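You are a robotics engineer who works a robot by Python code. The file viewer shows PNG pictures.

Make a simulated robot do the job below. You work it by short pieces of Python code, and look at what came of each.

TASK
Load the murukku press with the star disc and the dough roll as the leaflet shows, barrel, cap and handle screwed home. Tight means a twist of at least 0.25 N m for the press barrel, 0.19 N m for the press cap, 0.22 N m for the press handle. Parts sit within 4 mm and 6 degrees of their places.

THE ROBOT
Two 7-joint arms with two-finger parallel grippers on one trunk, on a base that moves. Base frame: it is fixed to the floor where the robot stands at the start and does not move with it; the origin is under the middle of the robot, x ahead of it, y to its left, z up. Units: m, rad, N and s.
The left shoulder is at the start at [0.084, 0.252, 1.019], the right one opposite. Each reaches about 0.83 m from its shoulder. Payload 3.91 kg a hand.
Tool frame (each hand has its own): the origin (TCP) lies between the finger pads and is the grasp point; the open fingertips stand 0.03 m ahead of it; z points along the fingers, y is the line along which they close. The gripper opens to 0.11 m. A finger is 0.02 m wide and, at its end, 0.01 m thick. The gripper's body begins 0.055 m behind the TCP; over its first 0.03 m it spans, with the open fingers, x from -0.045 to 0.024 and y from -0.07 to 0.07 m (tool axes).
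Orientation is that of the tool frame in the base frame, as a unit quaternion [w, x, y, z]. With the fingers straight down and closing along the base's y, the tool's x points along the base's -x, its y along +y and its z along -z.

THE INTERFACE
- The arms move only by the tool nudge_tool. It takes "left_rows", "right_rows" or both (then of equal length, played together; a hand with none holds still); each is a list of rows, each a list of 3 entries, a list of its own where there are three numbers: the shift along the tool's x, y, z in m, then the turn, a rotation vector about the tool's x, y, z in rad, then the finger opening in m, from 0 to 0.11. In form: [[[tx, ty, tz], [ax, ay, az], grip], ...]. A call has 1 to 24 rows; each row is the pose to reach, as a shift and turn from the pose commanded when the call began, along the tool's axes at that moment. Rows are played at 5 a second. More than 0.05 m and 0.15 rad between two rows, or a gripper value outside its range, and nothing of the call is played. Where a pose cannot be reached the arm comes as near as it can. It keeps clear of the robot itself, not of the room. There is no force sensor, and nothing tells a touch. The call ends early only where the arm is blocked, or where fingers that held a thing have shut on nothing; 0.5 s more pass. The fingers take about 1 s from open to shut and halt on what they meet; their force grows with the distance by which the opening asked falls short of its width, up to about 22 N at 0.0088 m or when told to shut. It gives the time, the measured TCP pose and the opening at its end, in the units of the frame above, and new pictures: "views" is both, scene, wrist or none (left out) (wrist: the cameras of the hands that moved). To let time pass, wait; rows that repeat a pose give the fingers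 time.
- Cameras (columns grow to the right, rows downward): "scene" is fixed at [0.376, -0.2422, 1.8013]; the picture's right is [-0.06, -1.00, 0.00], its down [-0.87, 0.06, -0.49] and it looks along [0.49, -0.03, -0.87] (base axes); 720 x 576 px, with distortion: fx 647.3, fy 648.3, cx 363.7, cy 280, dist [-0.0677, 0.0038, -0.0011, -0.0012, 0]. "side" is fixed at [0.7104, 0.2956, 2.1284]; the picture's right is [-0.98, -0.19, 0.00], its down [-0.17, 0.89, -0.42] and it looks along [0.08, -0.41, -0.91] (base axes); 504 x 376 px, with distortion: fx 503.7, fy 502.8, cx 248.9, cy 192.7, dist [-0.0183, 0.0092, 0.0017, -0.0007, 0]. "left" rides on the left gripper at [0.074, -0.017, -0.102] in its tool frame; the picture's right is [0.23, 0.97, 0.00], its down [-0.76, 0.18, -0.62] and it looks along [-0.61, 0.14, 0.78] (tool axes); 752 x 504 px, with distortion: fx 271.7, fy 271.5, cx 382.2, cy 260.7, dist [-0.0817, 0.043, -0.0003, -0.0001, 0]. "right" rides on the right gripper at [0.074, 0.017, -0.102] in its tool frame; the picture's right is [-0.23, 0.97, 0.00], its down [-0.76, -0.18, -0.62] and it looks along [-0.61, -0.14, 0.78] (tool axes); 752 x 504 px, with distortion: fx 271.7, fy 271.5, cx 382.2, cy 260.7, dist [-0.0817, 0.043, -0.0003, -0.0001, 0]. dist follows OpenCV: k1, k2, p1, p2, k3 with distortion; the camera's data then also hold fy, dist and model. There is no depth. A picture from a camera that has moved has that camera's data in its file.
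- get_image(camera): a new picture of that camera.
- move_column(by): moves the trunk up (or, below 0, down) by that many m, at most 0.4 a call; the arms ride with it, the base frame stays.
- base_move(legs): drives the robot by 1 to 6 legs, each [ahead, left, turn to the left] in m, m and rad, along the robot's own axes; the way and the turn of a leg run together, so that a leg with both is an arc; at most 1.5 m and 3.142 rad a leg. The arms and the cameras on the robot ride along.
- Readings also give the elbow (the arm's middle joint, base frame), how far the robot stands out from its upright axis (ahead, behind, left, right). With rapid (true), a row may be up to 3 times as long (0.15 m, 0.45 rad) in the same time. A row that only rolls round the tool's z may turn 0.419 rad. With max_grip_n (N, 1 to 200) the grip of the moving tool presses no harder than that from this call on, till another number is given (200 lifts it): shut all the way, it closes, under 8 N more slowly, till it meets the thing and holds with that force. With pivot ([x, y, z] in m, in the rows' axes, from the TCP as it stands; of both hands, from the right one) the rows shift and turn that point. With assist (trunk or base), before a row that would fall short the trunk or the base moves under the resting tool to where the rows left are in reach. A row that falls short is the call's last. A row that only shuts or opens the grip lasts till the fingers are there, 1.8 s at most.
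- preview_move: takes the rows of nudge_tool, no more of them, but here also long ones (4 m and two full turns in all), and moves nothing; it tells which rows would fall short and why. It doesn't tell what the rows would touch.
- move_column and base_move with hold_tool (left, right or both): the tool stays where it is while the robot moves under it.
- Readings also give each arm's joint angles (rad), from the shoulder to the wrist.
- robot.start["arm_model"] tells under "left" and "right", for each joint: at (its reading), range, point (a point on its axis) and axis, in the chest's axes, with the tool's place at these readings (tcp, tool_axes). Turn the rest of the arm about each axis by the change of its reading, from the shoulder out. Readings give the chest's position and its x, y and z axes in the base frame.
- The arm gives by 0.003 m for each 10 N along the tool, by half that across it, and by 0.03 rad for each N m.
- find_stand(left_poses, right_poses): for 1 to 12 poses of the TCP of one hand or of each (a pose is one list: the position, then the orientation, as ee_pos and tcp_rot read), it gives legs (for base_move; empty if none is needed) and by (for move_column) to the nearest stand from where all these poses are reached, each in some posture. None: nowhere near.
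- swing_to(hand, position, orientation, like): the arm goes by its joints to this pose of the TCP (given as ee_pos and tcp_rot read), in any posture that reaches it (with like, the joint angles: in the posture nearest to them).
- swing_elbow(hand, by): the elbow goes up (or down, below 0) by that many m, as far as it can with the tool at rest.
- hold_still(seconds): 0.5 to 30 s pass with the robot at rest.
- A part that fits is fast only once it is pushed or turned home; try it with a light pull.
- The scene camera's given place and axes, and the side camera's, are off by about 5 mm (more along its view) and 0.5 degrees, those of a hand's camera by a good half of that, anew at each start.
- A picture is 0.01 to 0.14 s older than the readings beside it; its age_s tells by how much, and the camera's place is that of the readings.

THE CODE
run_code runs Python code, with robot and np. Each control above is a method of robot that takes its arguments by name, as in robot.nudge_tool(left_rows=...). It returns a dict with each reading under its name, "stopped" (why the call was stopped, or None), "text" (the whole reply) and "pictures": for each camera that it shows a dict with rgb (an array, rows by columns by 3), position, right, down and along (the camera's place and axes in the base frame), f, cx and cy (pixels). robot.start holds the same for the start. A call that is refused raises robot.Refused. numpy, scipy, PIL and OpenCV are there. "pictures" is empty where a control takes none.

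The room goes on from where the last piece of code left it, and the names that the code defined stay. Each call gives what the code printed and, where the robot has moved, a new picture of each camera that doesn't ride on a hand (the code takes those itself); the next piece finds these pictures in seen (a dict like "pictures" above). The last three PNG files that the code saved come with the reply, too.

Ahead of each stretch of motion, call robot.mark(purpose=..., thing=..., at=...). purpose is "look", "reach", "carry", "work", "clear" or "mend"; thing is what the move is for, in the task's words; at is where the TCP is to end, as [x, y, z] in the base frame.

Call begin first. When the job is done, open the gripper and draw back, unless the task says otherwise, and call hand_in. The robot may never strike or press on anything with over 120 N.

Request:
begin()

```text
The code runs in /workdir/runs/start0.
time_s: 0.0
left_ee_pos: [0.5417, 0.2084, 1.0878]
left_tcp_rot: [0.0, 0.0, 1.0, 0.0]
left_finger_gap: 0.1101
left_joint angles: [2.58, 0.581, -1.391, 1.405, -1.278, 2.011, -2.22]
left_elbow: [0.3512, 0.4094, 1.1422]
right_ee_pos: [0.3335, -0.1479, 1.0855]
right_tcp_rot: [0.001, 0.0, 1.0, 0.001]
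right_finger_gap: 0.1102
right_joint angles: [2.513, 0.597, -1.031, 2.089, -0.909, 2.011, -1.417]
right_elbow: [0.3524, -0.418, 1.129]
trunk travel left (down, up): [-0.279, 0.235]
robot x, y, heading: [-0.0012, 0.0044, -0.002]
stands out: [0.594, 0.318, 0.484, 0.493]
chest position: [0.0675, -0.0001, 1.0306]
chest axes: [[0.8222, 0.0, -0.5692], [0.0, 1.0, 0.0], [0.5692, 0.0, 0.8222]]
at 0 s; pictures: scene, side
```

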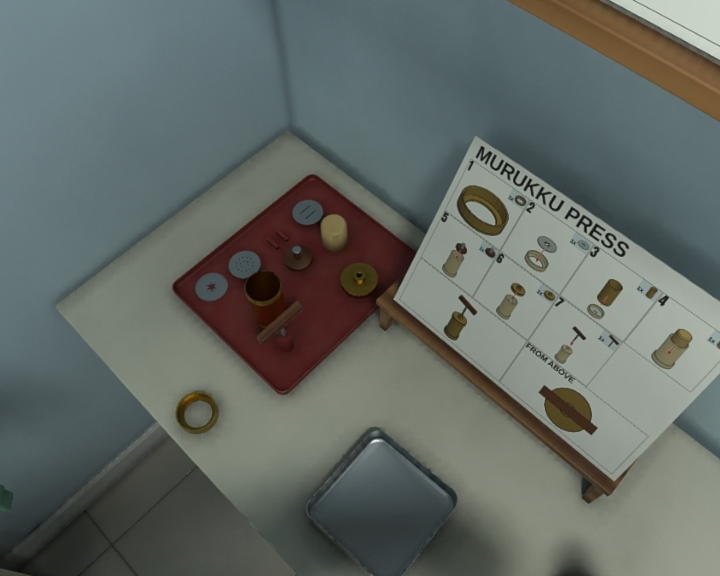

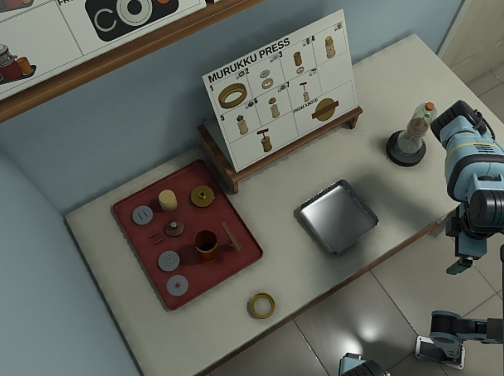

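```python
from PIL import Image
import cv2
print(robot.start.keys())
print(robot.start['arm_model'])
P={}
for c in ['scene','side','left','right']:
    r=robot.get_image(camera=c)
    P[c]=r['pictures'][c]
    print(c,{k:v for k,v in P[c].items() if k!='rgb'})
def crop(p,box,s,name):
    im=Image.fromarray(np.asarray(p['rgb'] if isinstance(p,dict) else p).astype(np.uint8)).crop(box)
    im=im.resize((int(im.width*s),int(im.height*s)),Image.BICUBIC); im.save(name)
crop(P['scene'],(380,120,720,500),3.5,'a.png')
crop(P['scene'],(160,160,420,450),4.5,'b.png')
Image.fromarray(np.vstack([P['left']['rgb'],P['right']['rgb']])).save('c.png')
```

```text
dict_keys(['stopped', 'text', 'time_s', 'left_ee_pos', 'left_tcp_rot', 'left_finger_gap', 'left_joint angles', 'left_elbow', 'right_ee_pos', 'right_tcp_rot', 'right_finger_gap', 'right_joint angles', 'right_elbow', 'trunk travel left (down, up)', 'robot x, y, heading', 'stands out', 'chest position', 'chest axes', 'pictures', 'arm_model'])
{'left': {'at': [2.57872, 0.58207, -1.39103, 1.40586, -1.2781, 2.00992, -2.22058], 'range': [[-1.15192, 2.96706], [-0.40143, 2.56563], [-2.56563, 2.56563], [0.03491, 2.51327], [-2.86234, 2.86234], [-2.00713, 2.00713], [-3.00197, 3.00197]], 'point': [[0.02, 0.182, 0.0], [0.02, 0.252, 0.0], [0.0645, 0.3069, 0.0705], [0.1725, 0.4103, 0.2517], [0.2055, 0.3598, 0.3349], [0.2491, 0.2093, 0.4731], [0.2804, 0.2093, 0.4278]], 'axis': [[0.0, -1.0, 0.0], [-0.8458, 0.0, 0.5336], [-0.4457, -0.5497, -0.7065], [0.8846, -0.1493, -0.4418], [-0.2087, 0.7204, -0.6614], [0.6546, 0.6054, 0.4528], [-0.5689, 0.0, 0.8224]], 'slides': [False, False, False, False, False, False, False], 'tcp': [0.3572, 0.2093, 0.3168], 'tool_axes': [[-0.8224, -0.0005, -0.5689], [-0.0004, 1.0, -0.0003], [0.5689, 0.0, -0.8224]]}, 'right':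 {'at': [2.51327, 0.59673, -1.03079, 2.08829, -0.90932, 2.00992, -1.41738], 'range': [[-1.15192, 2.96706], [-0.40143, 2.56563], [-2.56563, 2.56563], [0.03491, 2.51327], [-2.86234, 2.86234], [-2.00713, 2.00713], [-3.00197, 3.00197]], 'point': [[0.02, -0.182, 0.0], [0.02, -0.252, 0.0], [0.0685, -0.3081, 0.0668], [0.1778, -0.4177, 0.2435], [0.1536, -0.3339, 0.2978], [0.0793, -0.147, 0.3543], [0.1106, -0.1471, 0.3091]], 'axis': [[0.0, -1.0, 0.0], [0.809, 0.0, -0.5878], [0.4862, -0.562, 0.6691], [-0.8637, -0.4252, 0.2705], [-0.3558, 0.8946, 0.2704], [-0.8122, -0.1528, -0.563], [0.5697, -0.0002, -0.8218]], 'slides': [False, False, False, False, False, False, False], 'tcp': [0.1875, -0.1471, 0.1981], 'tool_axes': [[-0.8218, 0.0, -0.5697], [0.0002, 1.0, -0.0002], [0.5697, -0.0002, -0.8218]]}}
scene {'position': array([ 0.376 , -0.2422,  1.8013]), 'right': array([-0.0642, -0.9979,  0.    ]), 'down': array([-0.8687,  0.0559, -0.4923]), 'along': array([ 0.4913, -0.0316, -0.8704]), 'f': 647.3, 'cx': 363.7, 'cy': 280.0, 'fy': 648.3, 'dist': array([-0.0677,  0.0038, -0.0011, -0.0012,  0.    ]), 'model': 'radial', 'age_s': 0.039}
side {'position': array([0.7104, 0.2956, 2.1284]), 'right': array([-0.9821, -0.1885,  0.    ]), 'down': array([-0.1711,  0.8917, -0.419 ]), 'along': array([ 0.079 , -0.4115, -0.908 ]), 'f': 503.7, 'cx': 248.9, 'cy': 192.7, 'fy': 502.8, 'dist': array([-0.0183,  0.0092,  0.0017, -0.0007,  0.    ]), 'model': 'radial', 'age_s': 0.038}
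left {'position': array([0.4682, 0.1918, 1.19  ]), 'right': array([-2.278e-01,  9.737e-01, -5.000e-04]), 'down': array([0.7623, 0.1786, 0.6221]), 'along': array([ 0.6058,  0.1414, -0.783 ]), 'f': 271.7, 'cx': 382.2, 'cy': 260.7, 'fy': 271.5, 'dist': array([-0.0817,  0.043 , -0.0003, -0.0001,  0.    ]), 'model': 'radial', 'age_s': 0.024}
right {'position': array([ 0.2626, -0.1307,  1.1889]), 'right': array([ 0.2273,  0.9738, -0.0011]), 'down': array([ 0.7611, -0.1771,  0.6241]), 'along': array([ 0.6075, -0.1427, -0.7814]), 'f': 271.7, 'cx': 382.2, 'cy': 260.7, 'fy': 271.5, 'dist': array([-0.0817,  0.043 , -0.0003, -0.0001,  0.    ]), 'model': 'radial', 'age_s': 0.026}
at 0 s; pictures: a.png, b.png, c.png
```

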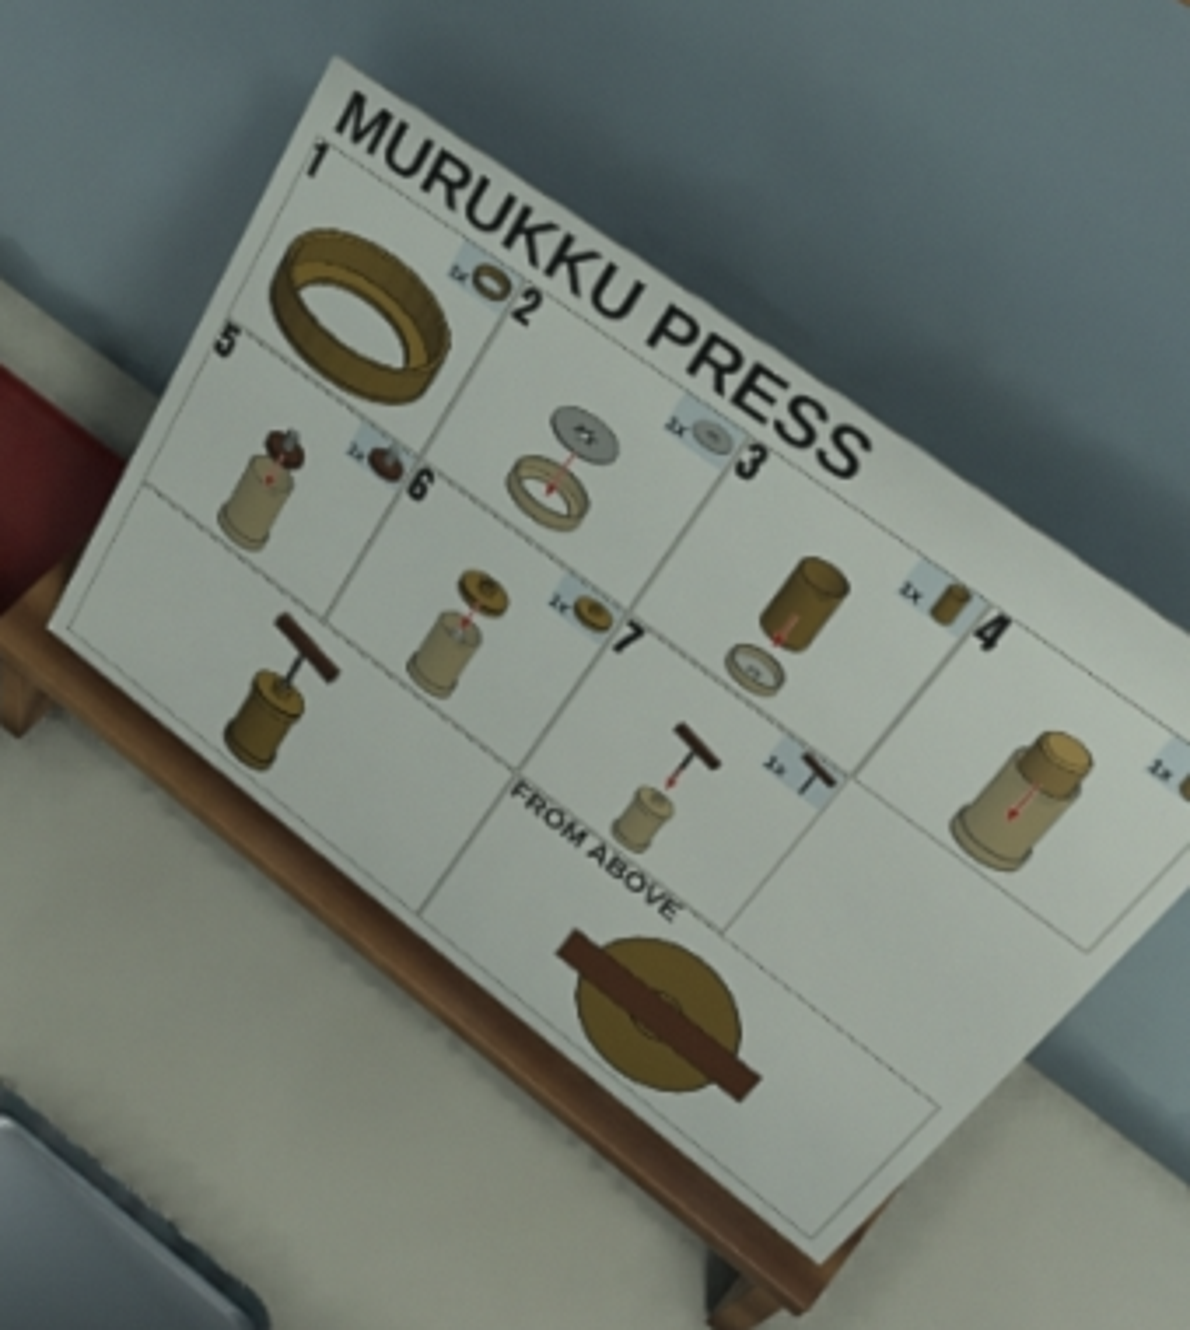

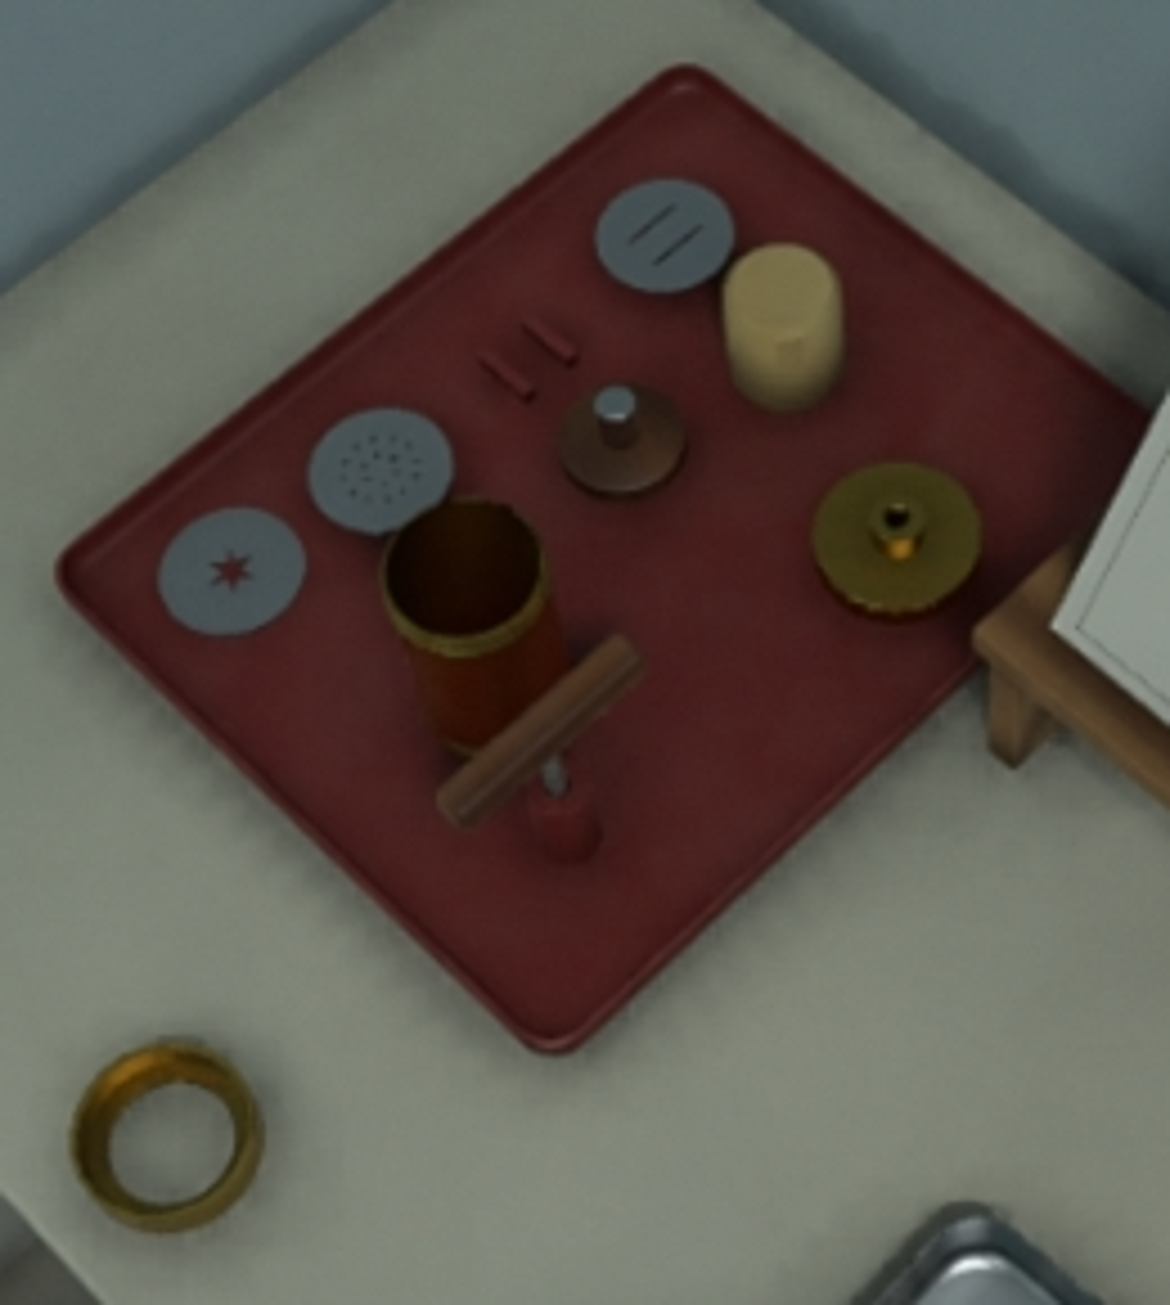

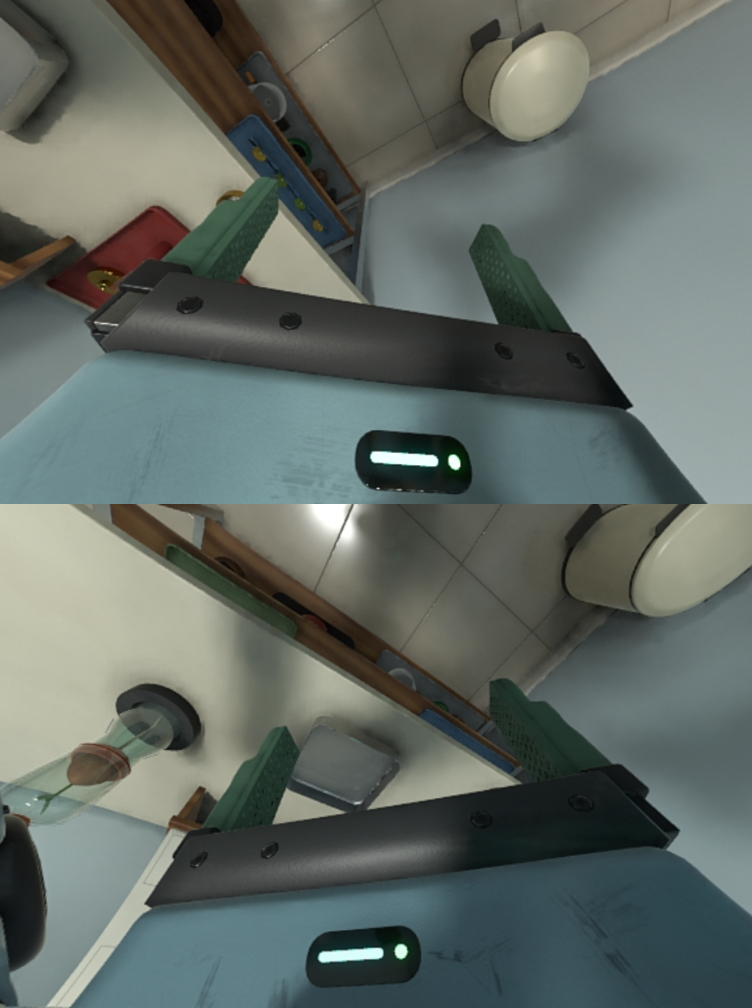

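```python
crop(P['side'],(100,150,300,330),6,'a.png')
crop(P['side'],(195,0,365,180),7,'b.png')
src=np.float32([[476,136],[ 760,330],[614,480],[394,299]])
crop(P['scene'],(420,220,640,380),6,'c.png')
```

```text
at 0 s; pictures: a.png, b.png, c.png
```

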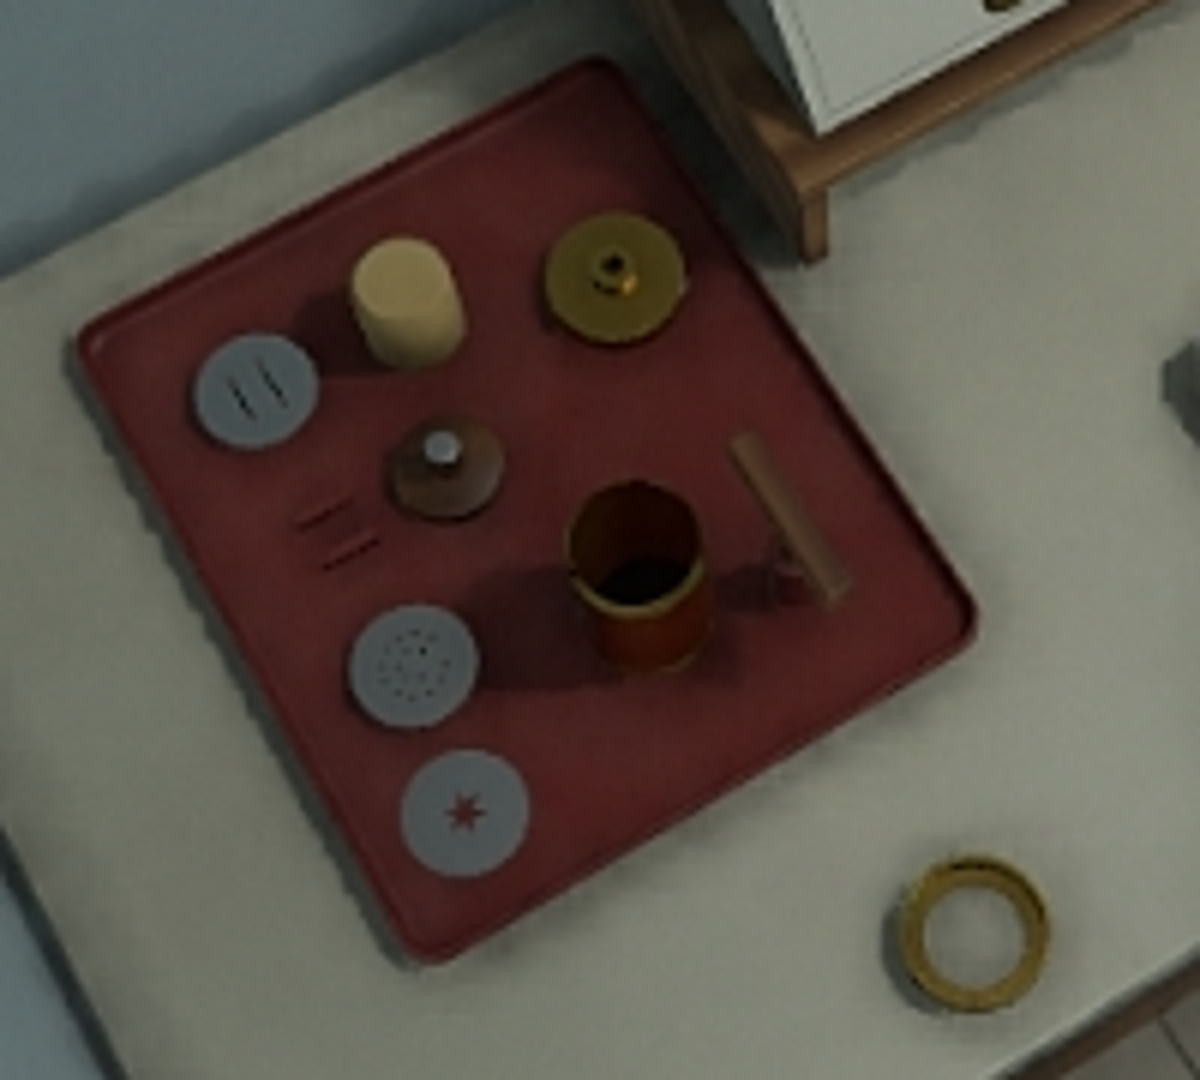

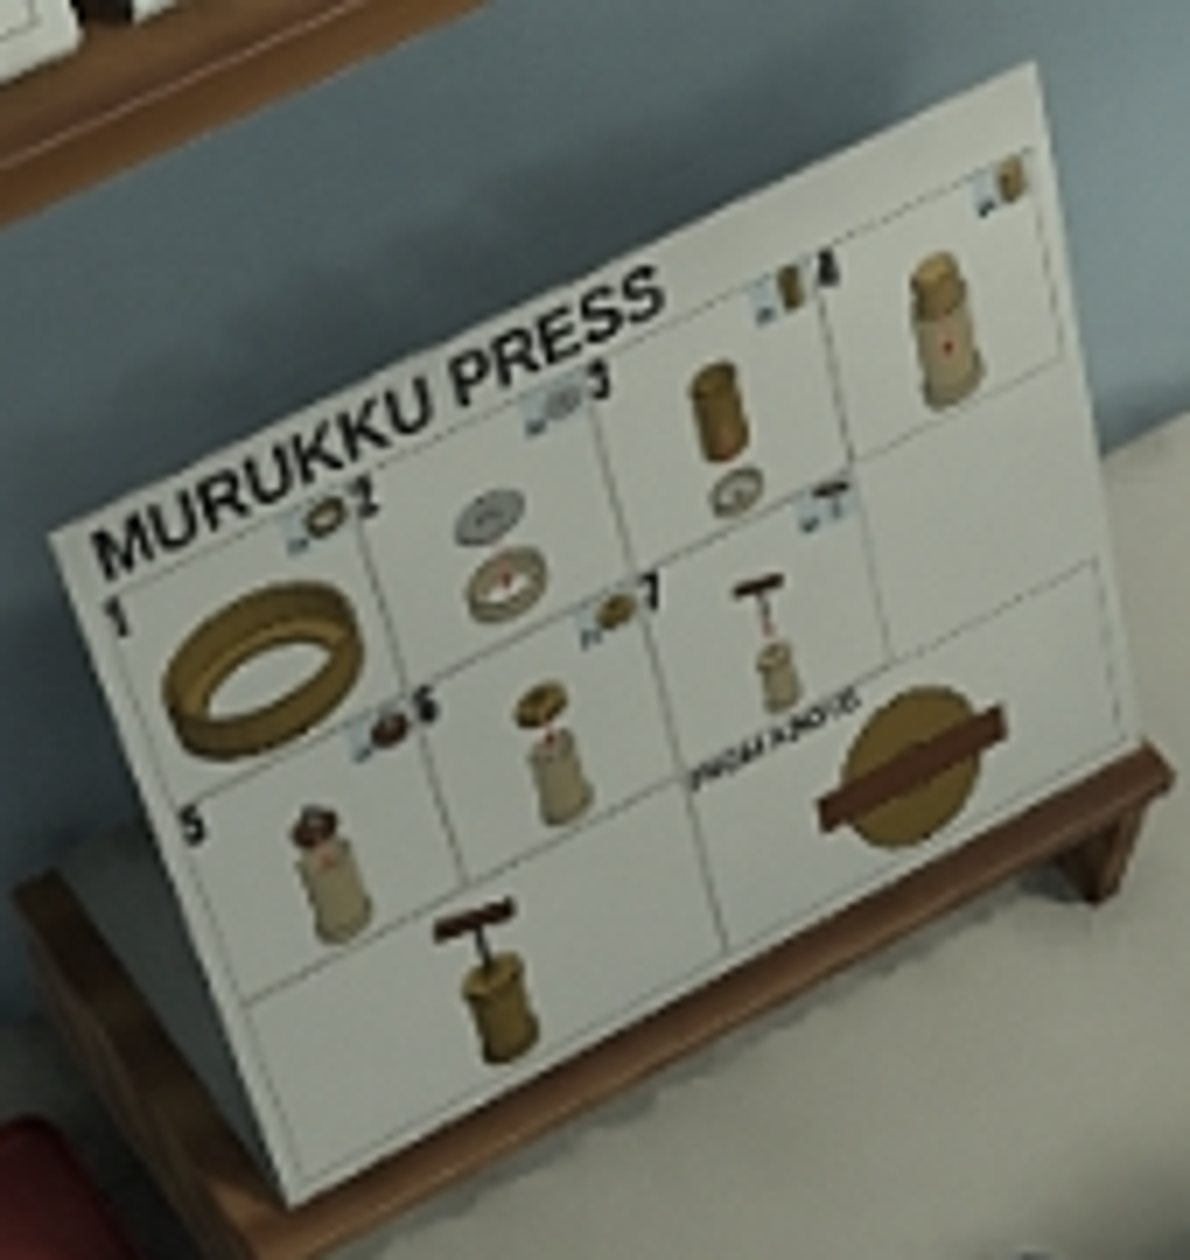

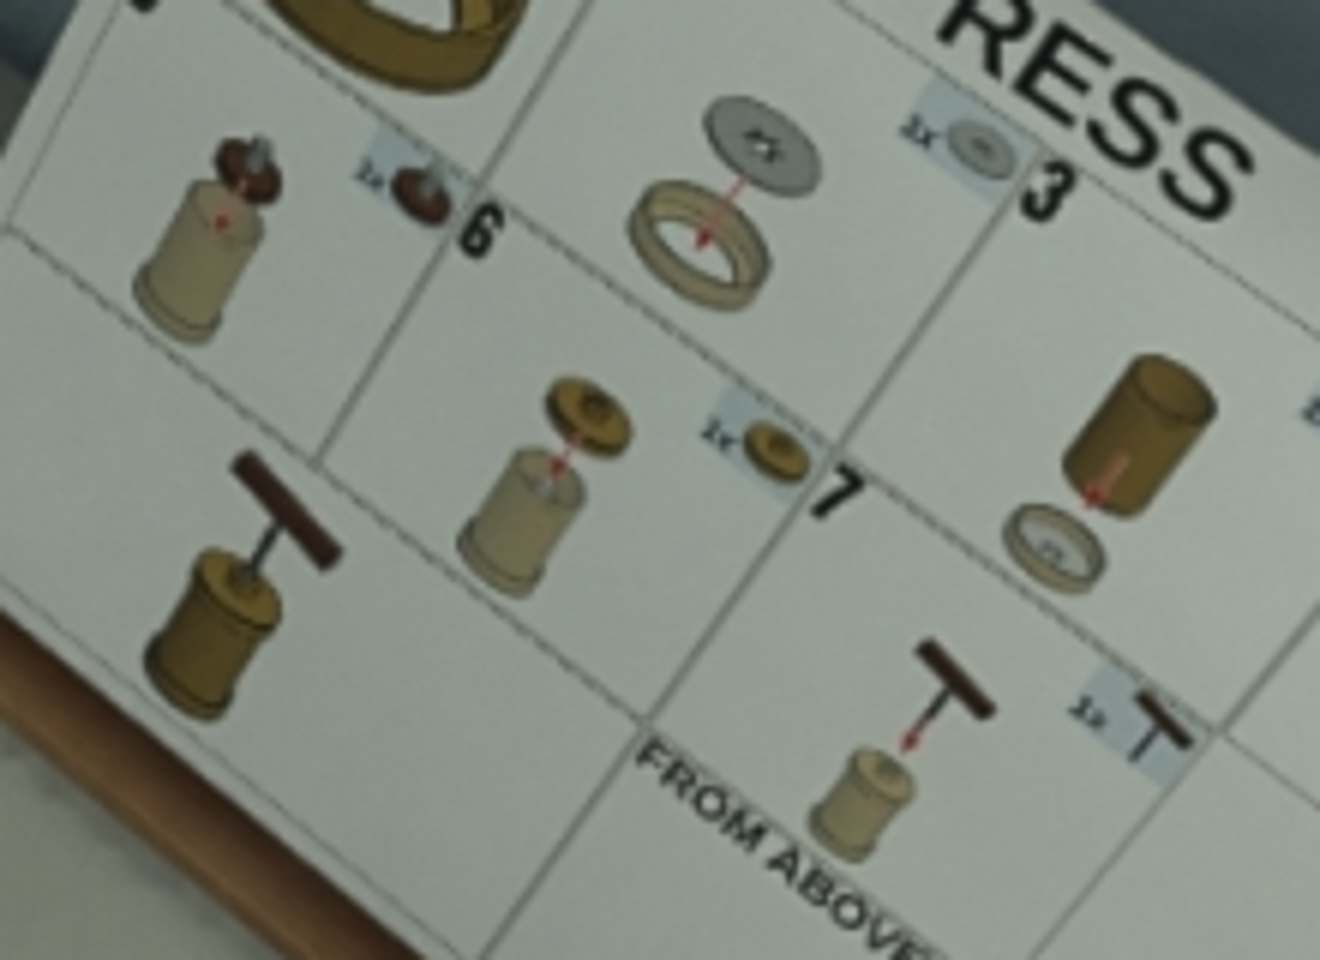

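```python
np.set_printoptions(precision=4,suppress=True,linewidth=150)
def K(p): return np.array([[p['f'],0,p['cx']],[0,p.get('fy',p['f']),p['cy']],[0,0,1.]])
def Rc(p): return np.array([p['right'],p['down'],p['along']],float)
def ray(p,uv):
    x=cv2.undistortPointsIter(np.array([[uv]],float),K(p),np.array(p['dist'],float),None,None,(3,100,1e-9))[0,0]
    d=Rc(p).T@np.array([x[0],x[1],1.]); return np.array(p['position'],float),d/np.linalg.norm(d)
def proj(p,X):
    X=np.atleast_2d(np.array(X,float)); Y=(X-p['position'])@Rc(p).T
    return cv2.projectPoints(Y,np.zeros(3),np.zeros(3),K(p),np.array(p['dist'],float))[0].reshape(-1,2)
def onz(p,uv,z):
    o,d=ray(p,uv); return o+d*(z-o[2])/d[2]
def tri(*obs):
    A=np.zeros((3,3));b=np.zeros(3);rs=[]
    for p,uv in obs:
        o,d=ray(p,uv);M=np.eye(3)-np.outer(d,d);A+=M;b+=M@o;rs.append((o,M))
    X=np.linalg.solve(A,b); return X,[float(np.linalg.norm(M@(X-o))) for o,M in rs]
def cs(x,y,box,s): return (box[0]+(x+.5)/s-.5, box[1]+(y+.5)/s-.5)
S=lambda x,y: cs(x,y,(160,160),4.5); D=lambda x,y: cs(x,y,(100,150),6)
pts={'star':(S(231,570),D(465,812)),'holes':(S(381,470),D(414,666)),'slot':(S(665,235),D(256,390)),
'doughtop':(S(782,285),D(403,277)),'pistontop':(S(615,403),D(441,446)),'caphole':(S(896,516),D(613,264)),
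'captop':(S(896,532),D(614,275)),'barreltop':(S(463,570),D(635,543)),'ringtop':(S(166,1126),D(975,929)),'ringhole':(S(172,1143),D(975,942)),
'hbar1':(S(631,645),D(741,437)),'hbar2':(S(450,808),D(839,592)),
'trayc1':(S(686,68),D(80,338)),'trayc2':(S(60,570),D(425,962)),'trayc3':(S(553,1050),D(975,628)),
'tablecorner':((288,130),(65,216)),'easelfoot':(S(1012,768),D(812,262))}
T={}
for k,(a,b) in pts.items():
    X,e=tri((P['scene'],a),(P['side'],b));T[k]=X;print(k,X,np.round(e,4))
```

```text
star [ 0.964  -0.0047  0.7759] [0.0051 0.0051]
holes [ 1.003  -0.0652  0.7826] [0.0049 0.0049]
slot [ 1.1126 -0.1839  0.783 ] [0.0051 0.0051]
doughtop [ 1.0448 -0.233   0.8379] [0.0042 0.0042]
pistontop [ 1.0119 -0.1635  0.8096] [0.0049 0.0049]
caphole [ 0.9561 -0.2733  0.8023] [0.0045 0.0045]
captop [ 0.9567 -0.2733  0.7888] [0.0047 0.0047]
barreltop [ 0.902  -0.1126  0.8751] [0.0049 0.0049]
ringtop [0.7274 0.0056 0.7873] [0.0042 0.0042]
ringhole [0.7267 0.0074 0.7697] [0.0041 0.0041]
hbar1 [ 0.8683 -0.1722  0.8712] [0.0037 0.0037]
hbar2 [ 0.8099 -0.1087  0.8705] [0.0053 0.0053]
trayc1 [ 1.2049 -0.195   0.7802] [0.0051 0.0051]
trayc2 [0.965  0.0644 0.7799] [0.0038 0.0038]
trayc3 [ 0.7522 -0.134   0.7774] [0.0049 0.0049]
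tablecorner [ 1.3402 -0.1449  0.7645] [0.0035 0.0035]
easelfoot [ 0.8673 -0.3141  0.7526] [0.0052 0.0052]
at 0 s; pictures: none, as the robot has not moved
```

```python
zt=0.765
for n,p,uv in [('corner front','scene',(56,304)),('front','scene',(296,575)),('backcorner','scene',(288,130)),('front','side',(196,375)),('front','side',(445,218)),('far corner','side',(415,34)),('left','side',(140,375)),('lamp','side',(406,150))]:
    print(n,onz(P[p],uv,zt))
print('bin',tri((P['left'],(541,85)),(P['right'],(700,555-504))))
for uv in [(365,188),(470,143),(600,78),(700,12)]: print('wall base',onz(P['left'],uv,0))
for uv in [(160,432),(20,572)]: print('wall base',onz(P['scene'],uv,0))
for uv in [(485,33),(462,85),(480,120)]: print('bin base',onz(P['left'],uv,0))
def topdown(p,z,xr,yr,res):
    xs=np.arange(xr[1],xr[0],-res); ys=np.arange(yr[1],yr[0],-res)
    X,Y=np.meshgrid(xs,ys,indexing='ij'); Q=np.stack([X,Y,np.full_like(X,z)],-1).reshape(-1,3)
    uv=proj(p,Q); bad=((Q-p['position'])@p['along'])<0.3*np.linalg.norm(Q-p['position'],axis=1); uv[bad]=-10
    uv=uv.reshape(X.shape+(2,)).astype(np.float32)
    return cv2.remap(np.asarray(p['rgb']),uv[...,0],uv[...,1],cv2.INTER_CUBIC)
Image.fromarray(np.hstack([topdown(P[c],zt,(-0.3,1.5),(-1.3,0.8),0.003) for c in ['scene','side']])).save('a.png')
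Image.fromarray(np.hstack([topdown(P[c],0,(-0.3,1.5),(-0.8,1.6),0.003) for c in ['left','right']])).save('b.png')
crop(P['side'],(300,80,504,376),4,'c.png')
```

```text
corner front [0.9465 0.2842 0.765 ]
front [ 0.4668 -0.1478  0.765 ]
backcorner [ 1.3361 -0.1429  0.765 ]
front [0.8649 0.2078 0.765 ]
front [ 0.2508 -0.3506  0.765 ]
far corner [ 0.3721 -1.0366  0.765 ]
left [1.0055 0.2349 0.765 ]
lamp [ 0.3766 -0.5587  0.765 ]
bin (array([0.4431, 0.6032, 0.3739]), [0.007004438521276038, 0.007004438521276056])
wall base [0.9878 0.231  0.    ]
wall base [0.6854 0.6232 0.    ]
wall base [0.3551 0.9999 0.    ]
wall base [0.1673 1.1653 0.    ]
wall base [ 0.9339  0.303  -0.    ]
wall base [0.5742 0.6456 0.    ]
bin base [0.335 0.523 0.   ]
bin base [0.4957 0.5069 0.    ]
bin base [0.5919 0.6258 0.    ]
at 0 s; pictures: a.png, b.png, c.png
```

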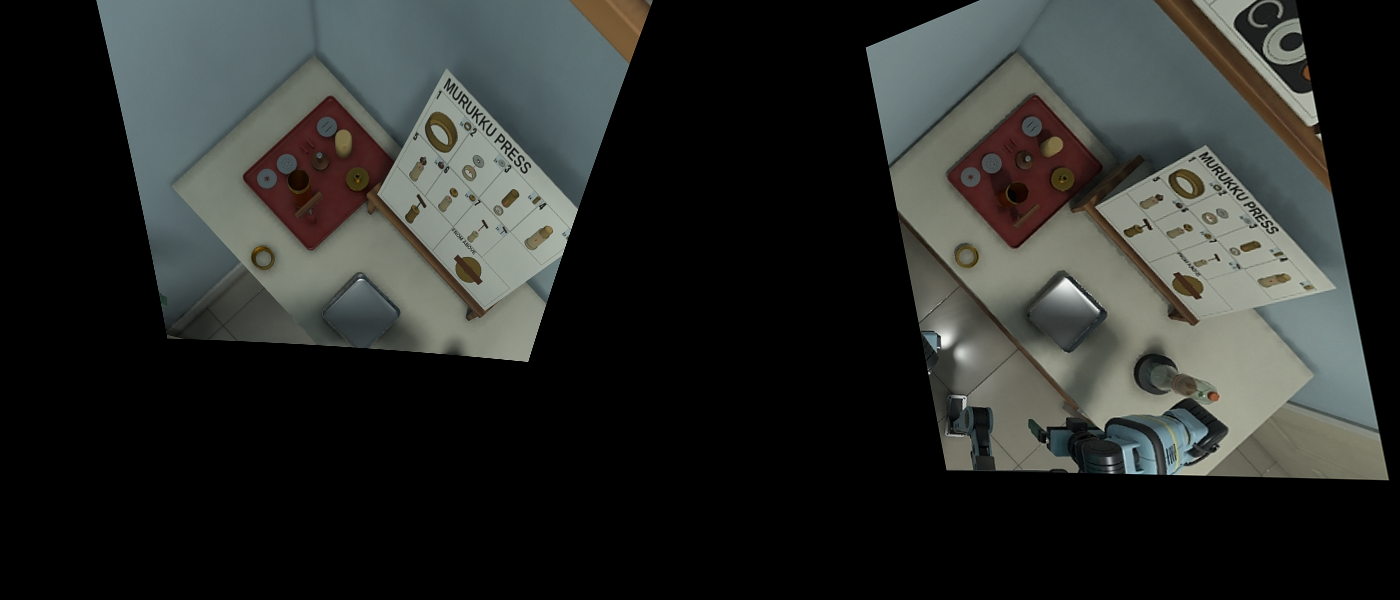

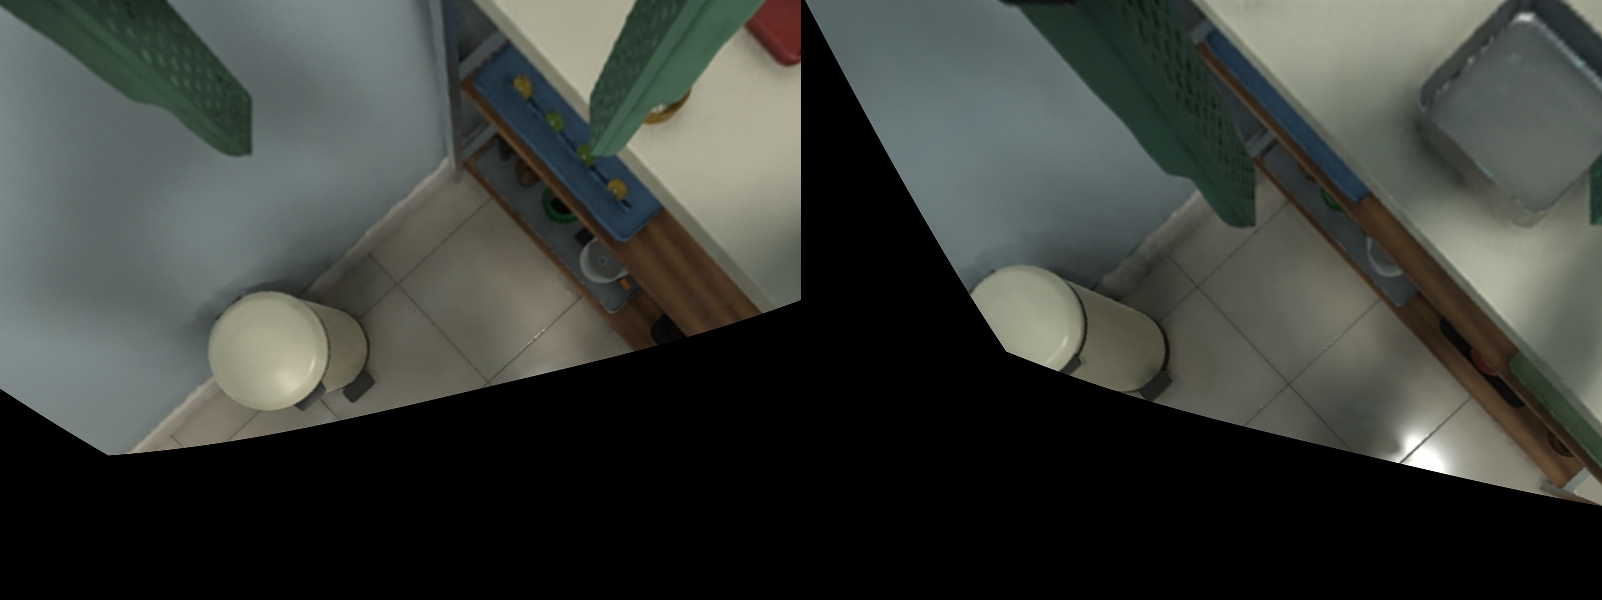

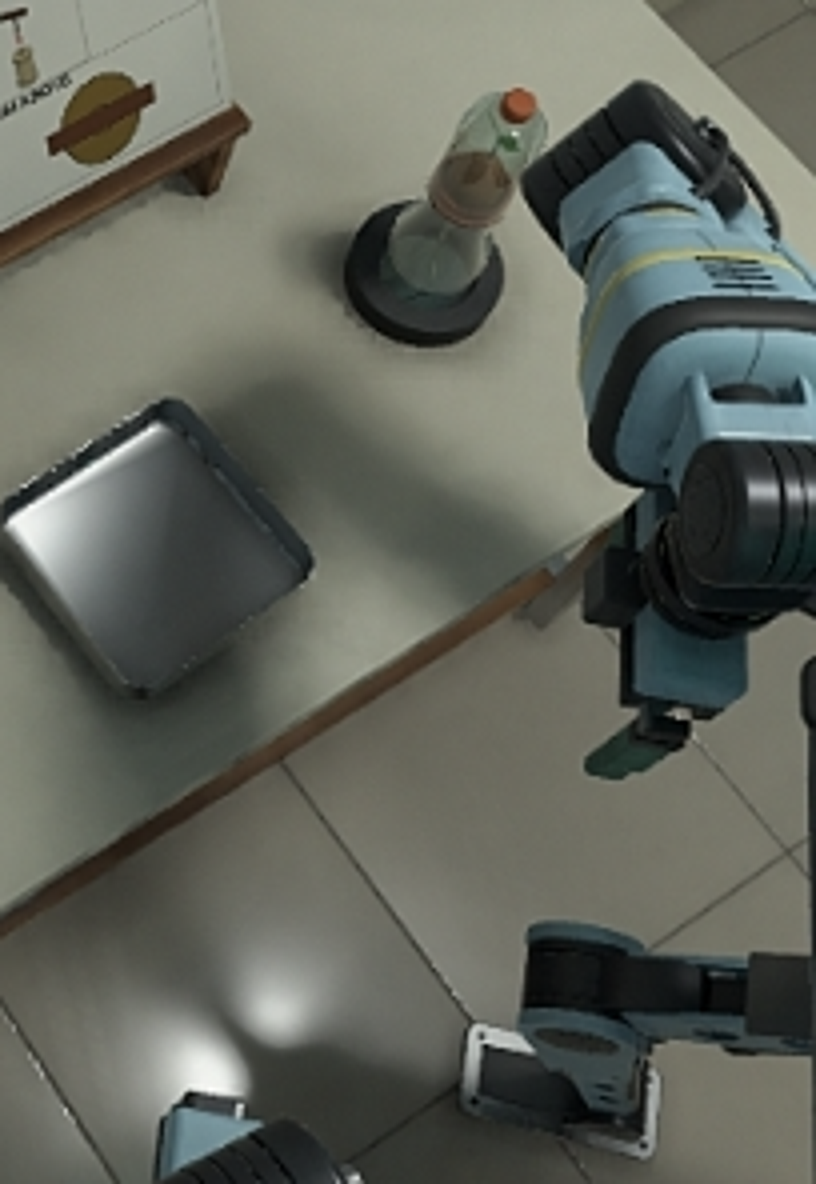

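```python
from scipy.spatial.transform import Rotation as Ro, Slerp
from scipy.optimize import least_squares
ang=np.radians(42.4); U=np.array([np.cos(ang),np.sin(ang),0]); N=np.array([np.sin(ang),-np.cos(ang),0]); Z=np.array([0,0,1.])
def nu(p): return np.array([p@N,p@U,p[2]])
def W(n,u,z): return n*N+u*U+z*Z
for k in T: print(k,nu(T[k]))
def q2R(q): return Ro.from_quat([q[1],q[2],q[3],q[0]]).as_matrix()
def R2q(R):
    q=Ro.from_matrix(R).as_quat(); return [float(q[3]),float(q[0]),float(q[1]),float(q[2])]
def Rz(a): return Ro.from_rotvec([0,0,a]).as_matrix()
R0=np.diag([-1.,1,-1])
def down(yaw): return Rz(yaw)@R0
def side(az,pitch):
    z=np.array([np.cos(az)*np.cos(pitch),np.sin(az)*np.cos(pitch),-np.sin(pitch)]); x=Z-z*z[2]; x/=np.linalg.norm(x)
    return np.array([x,np.cross(z,x),z]).T
print('leaflet top left',nu(tri((P['scene'],(476,136)),(P['side'],(202,76)))[0]),'bottom left',nu(tri((P['scene'],(394,299)),(P['side'],(236.5,172)))[0]))
# shelf front edge (line along U)
for c,uv in [('scene',(600,52)),('side',(130,62))]:
    print(c,[nu(onz(P[c],uv,z)) for z in (1.2,1.3,1.4,1.5)])
print('bottle top',nu(onz(P['side'],(429,106),1.1)),nu(onz(P['side'],(429,106),1.0)))
print('foot',onz(P['side'],(416,340),0.02),onz(P['side'],(464,370),0.02),onz(P['side'],(416,358),0.02))
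ring=T['ringhole']
def ps(p,R): return [float(v) for v in p]+R2q(R)
Lp=[ps(ring-0.02*N+[0,0,0.015],side(ang-np.pi/2,np.radians(12)))]
Rp=[ps(T['doughtop']+[0,0,0.015],down(0)),ps(T['star']+[0,0,0.03],down(0)),ps(T['captop']+[0,0,0.02],down(0)),ps(ring+[0,0,0.05],down(0)),ps(ring+[0,0,0.27],down(0))]
print(robot.find_stand(left_poses=Lp,right_poses=Rp)['text'])
print(robot.find_stand(right_poses=Rp)['text'])
print(robot.find_stand(left_poses=Rp)['text'])
print(robot.find_stand(left_poses=Rp,right_poses=Lp)['text'])
crop(P['left'],(150,160,330,320),6,'a.png');crop(P['right'],(470,160,650,300),6,'b.png')
```

```text
star [0.6535 0.7088 0.7759]
holes [0.7245 0.6967 0.7826]
slot [0.886  0.6976 0.783 ]
doughtop [0.8766 0.6144 0.8379]
pistontop [0.8031 0.637  0.8096]
caphole [0.8465 0.5218 0.8023]
captop [0.8469 0.5222 0.7888]
barreltop [0.6913 0.5902 0.8751]
ringtop [0.4864 0.541  0.7873]
ringhole [0.4846 0.5417 0.7697]
hbar1 [0.7127 0.5251 0.8712]
hbar2 [0.6264 0.5248 0.8705]
trayc1 [0.9565 0.7583 0.7802]
trayc2 [0.6031 0.756  0.7799]
trayc3 [0.6061 0.4651 0.7774]
tablecorner [1.0107 0.892  0.7645]
easelfoot [0.8167 0.4286 0.7526]
leaflet top left [0.9715 0.4197 1.1401] bottom left [0.8216 0.4181 0.8766]
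scene [array([1.1573, 0.3651, 1.2   ]), array([1.0368, 0.3234, 1.3   ]), array([0.9162, 0.2817, 1.4   ]), array([0.7956, 0.24  , 1.5   ])]
side [array([1.0544, 0.5596, 1.2   ]), array([0.9689, 0.5773, 1.3   ]), array([0.8834, 0.595 , 1.4   ]), array([0.7979, 0.6127, 1.5   ])]
bottle top [ 0.6344 -0.0239  1.1   ] [ 0.6707 -0.0967  1.    ]
foot [ 0.1009 -0.1392  0.02  ] [-0.0938 -0.0579  0.02  ] [ 0.0971 -0.0684  0.02  ]
legs: [[0.375, 0.15, 0.0], [0.0, 0.0, 0.262]]
by: 0.1
legs: [[0.375, 0.15, 0.0], [0.0, 0.0, 0.262]]
by: 0.1
legs: [[0.225, 0.0, 0.0], [0.0, 0.0, -1.571]]
by: 0.0
legs: None
by: None
at 0 s; pictures: scene, side, a.png, b.png
```

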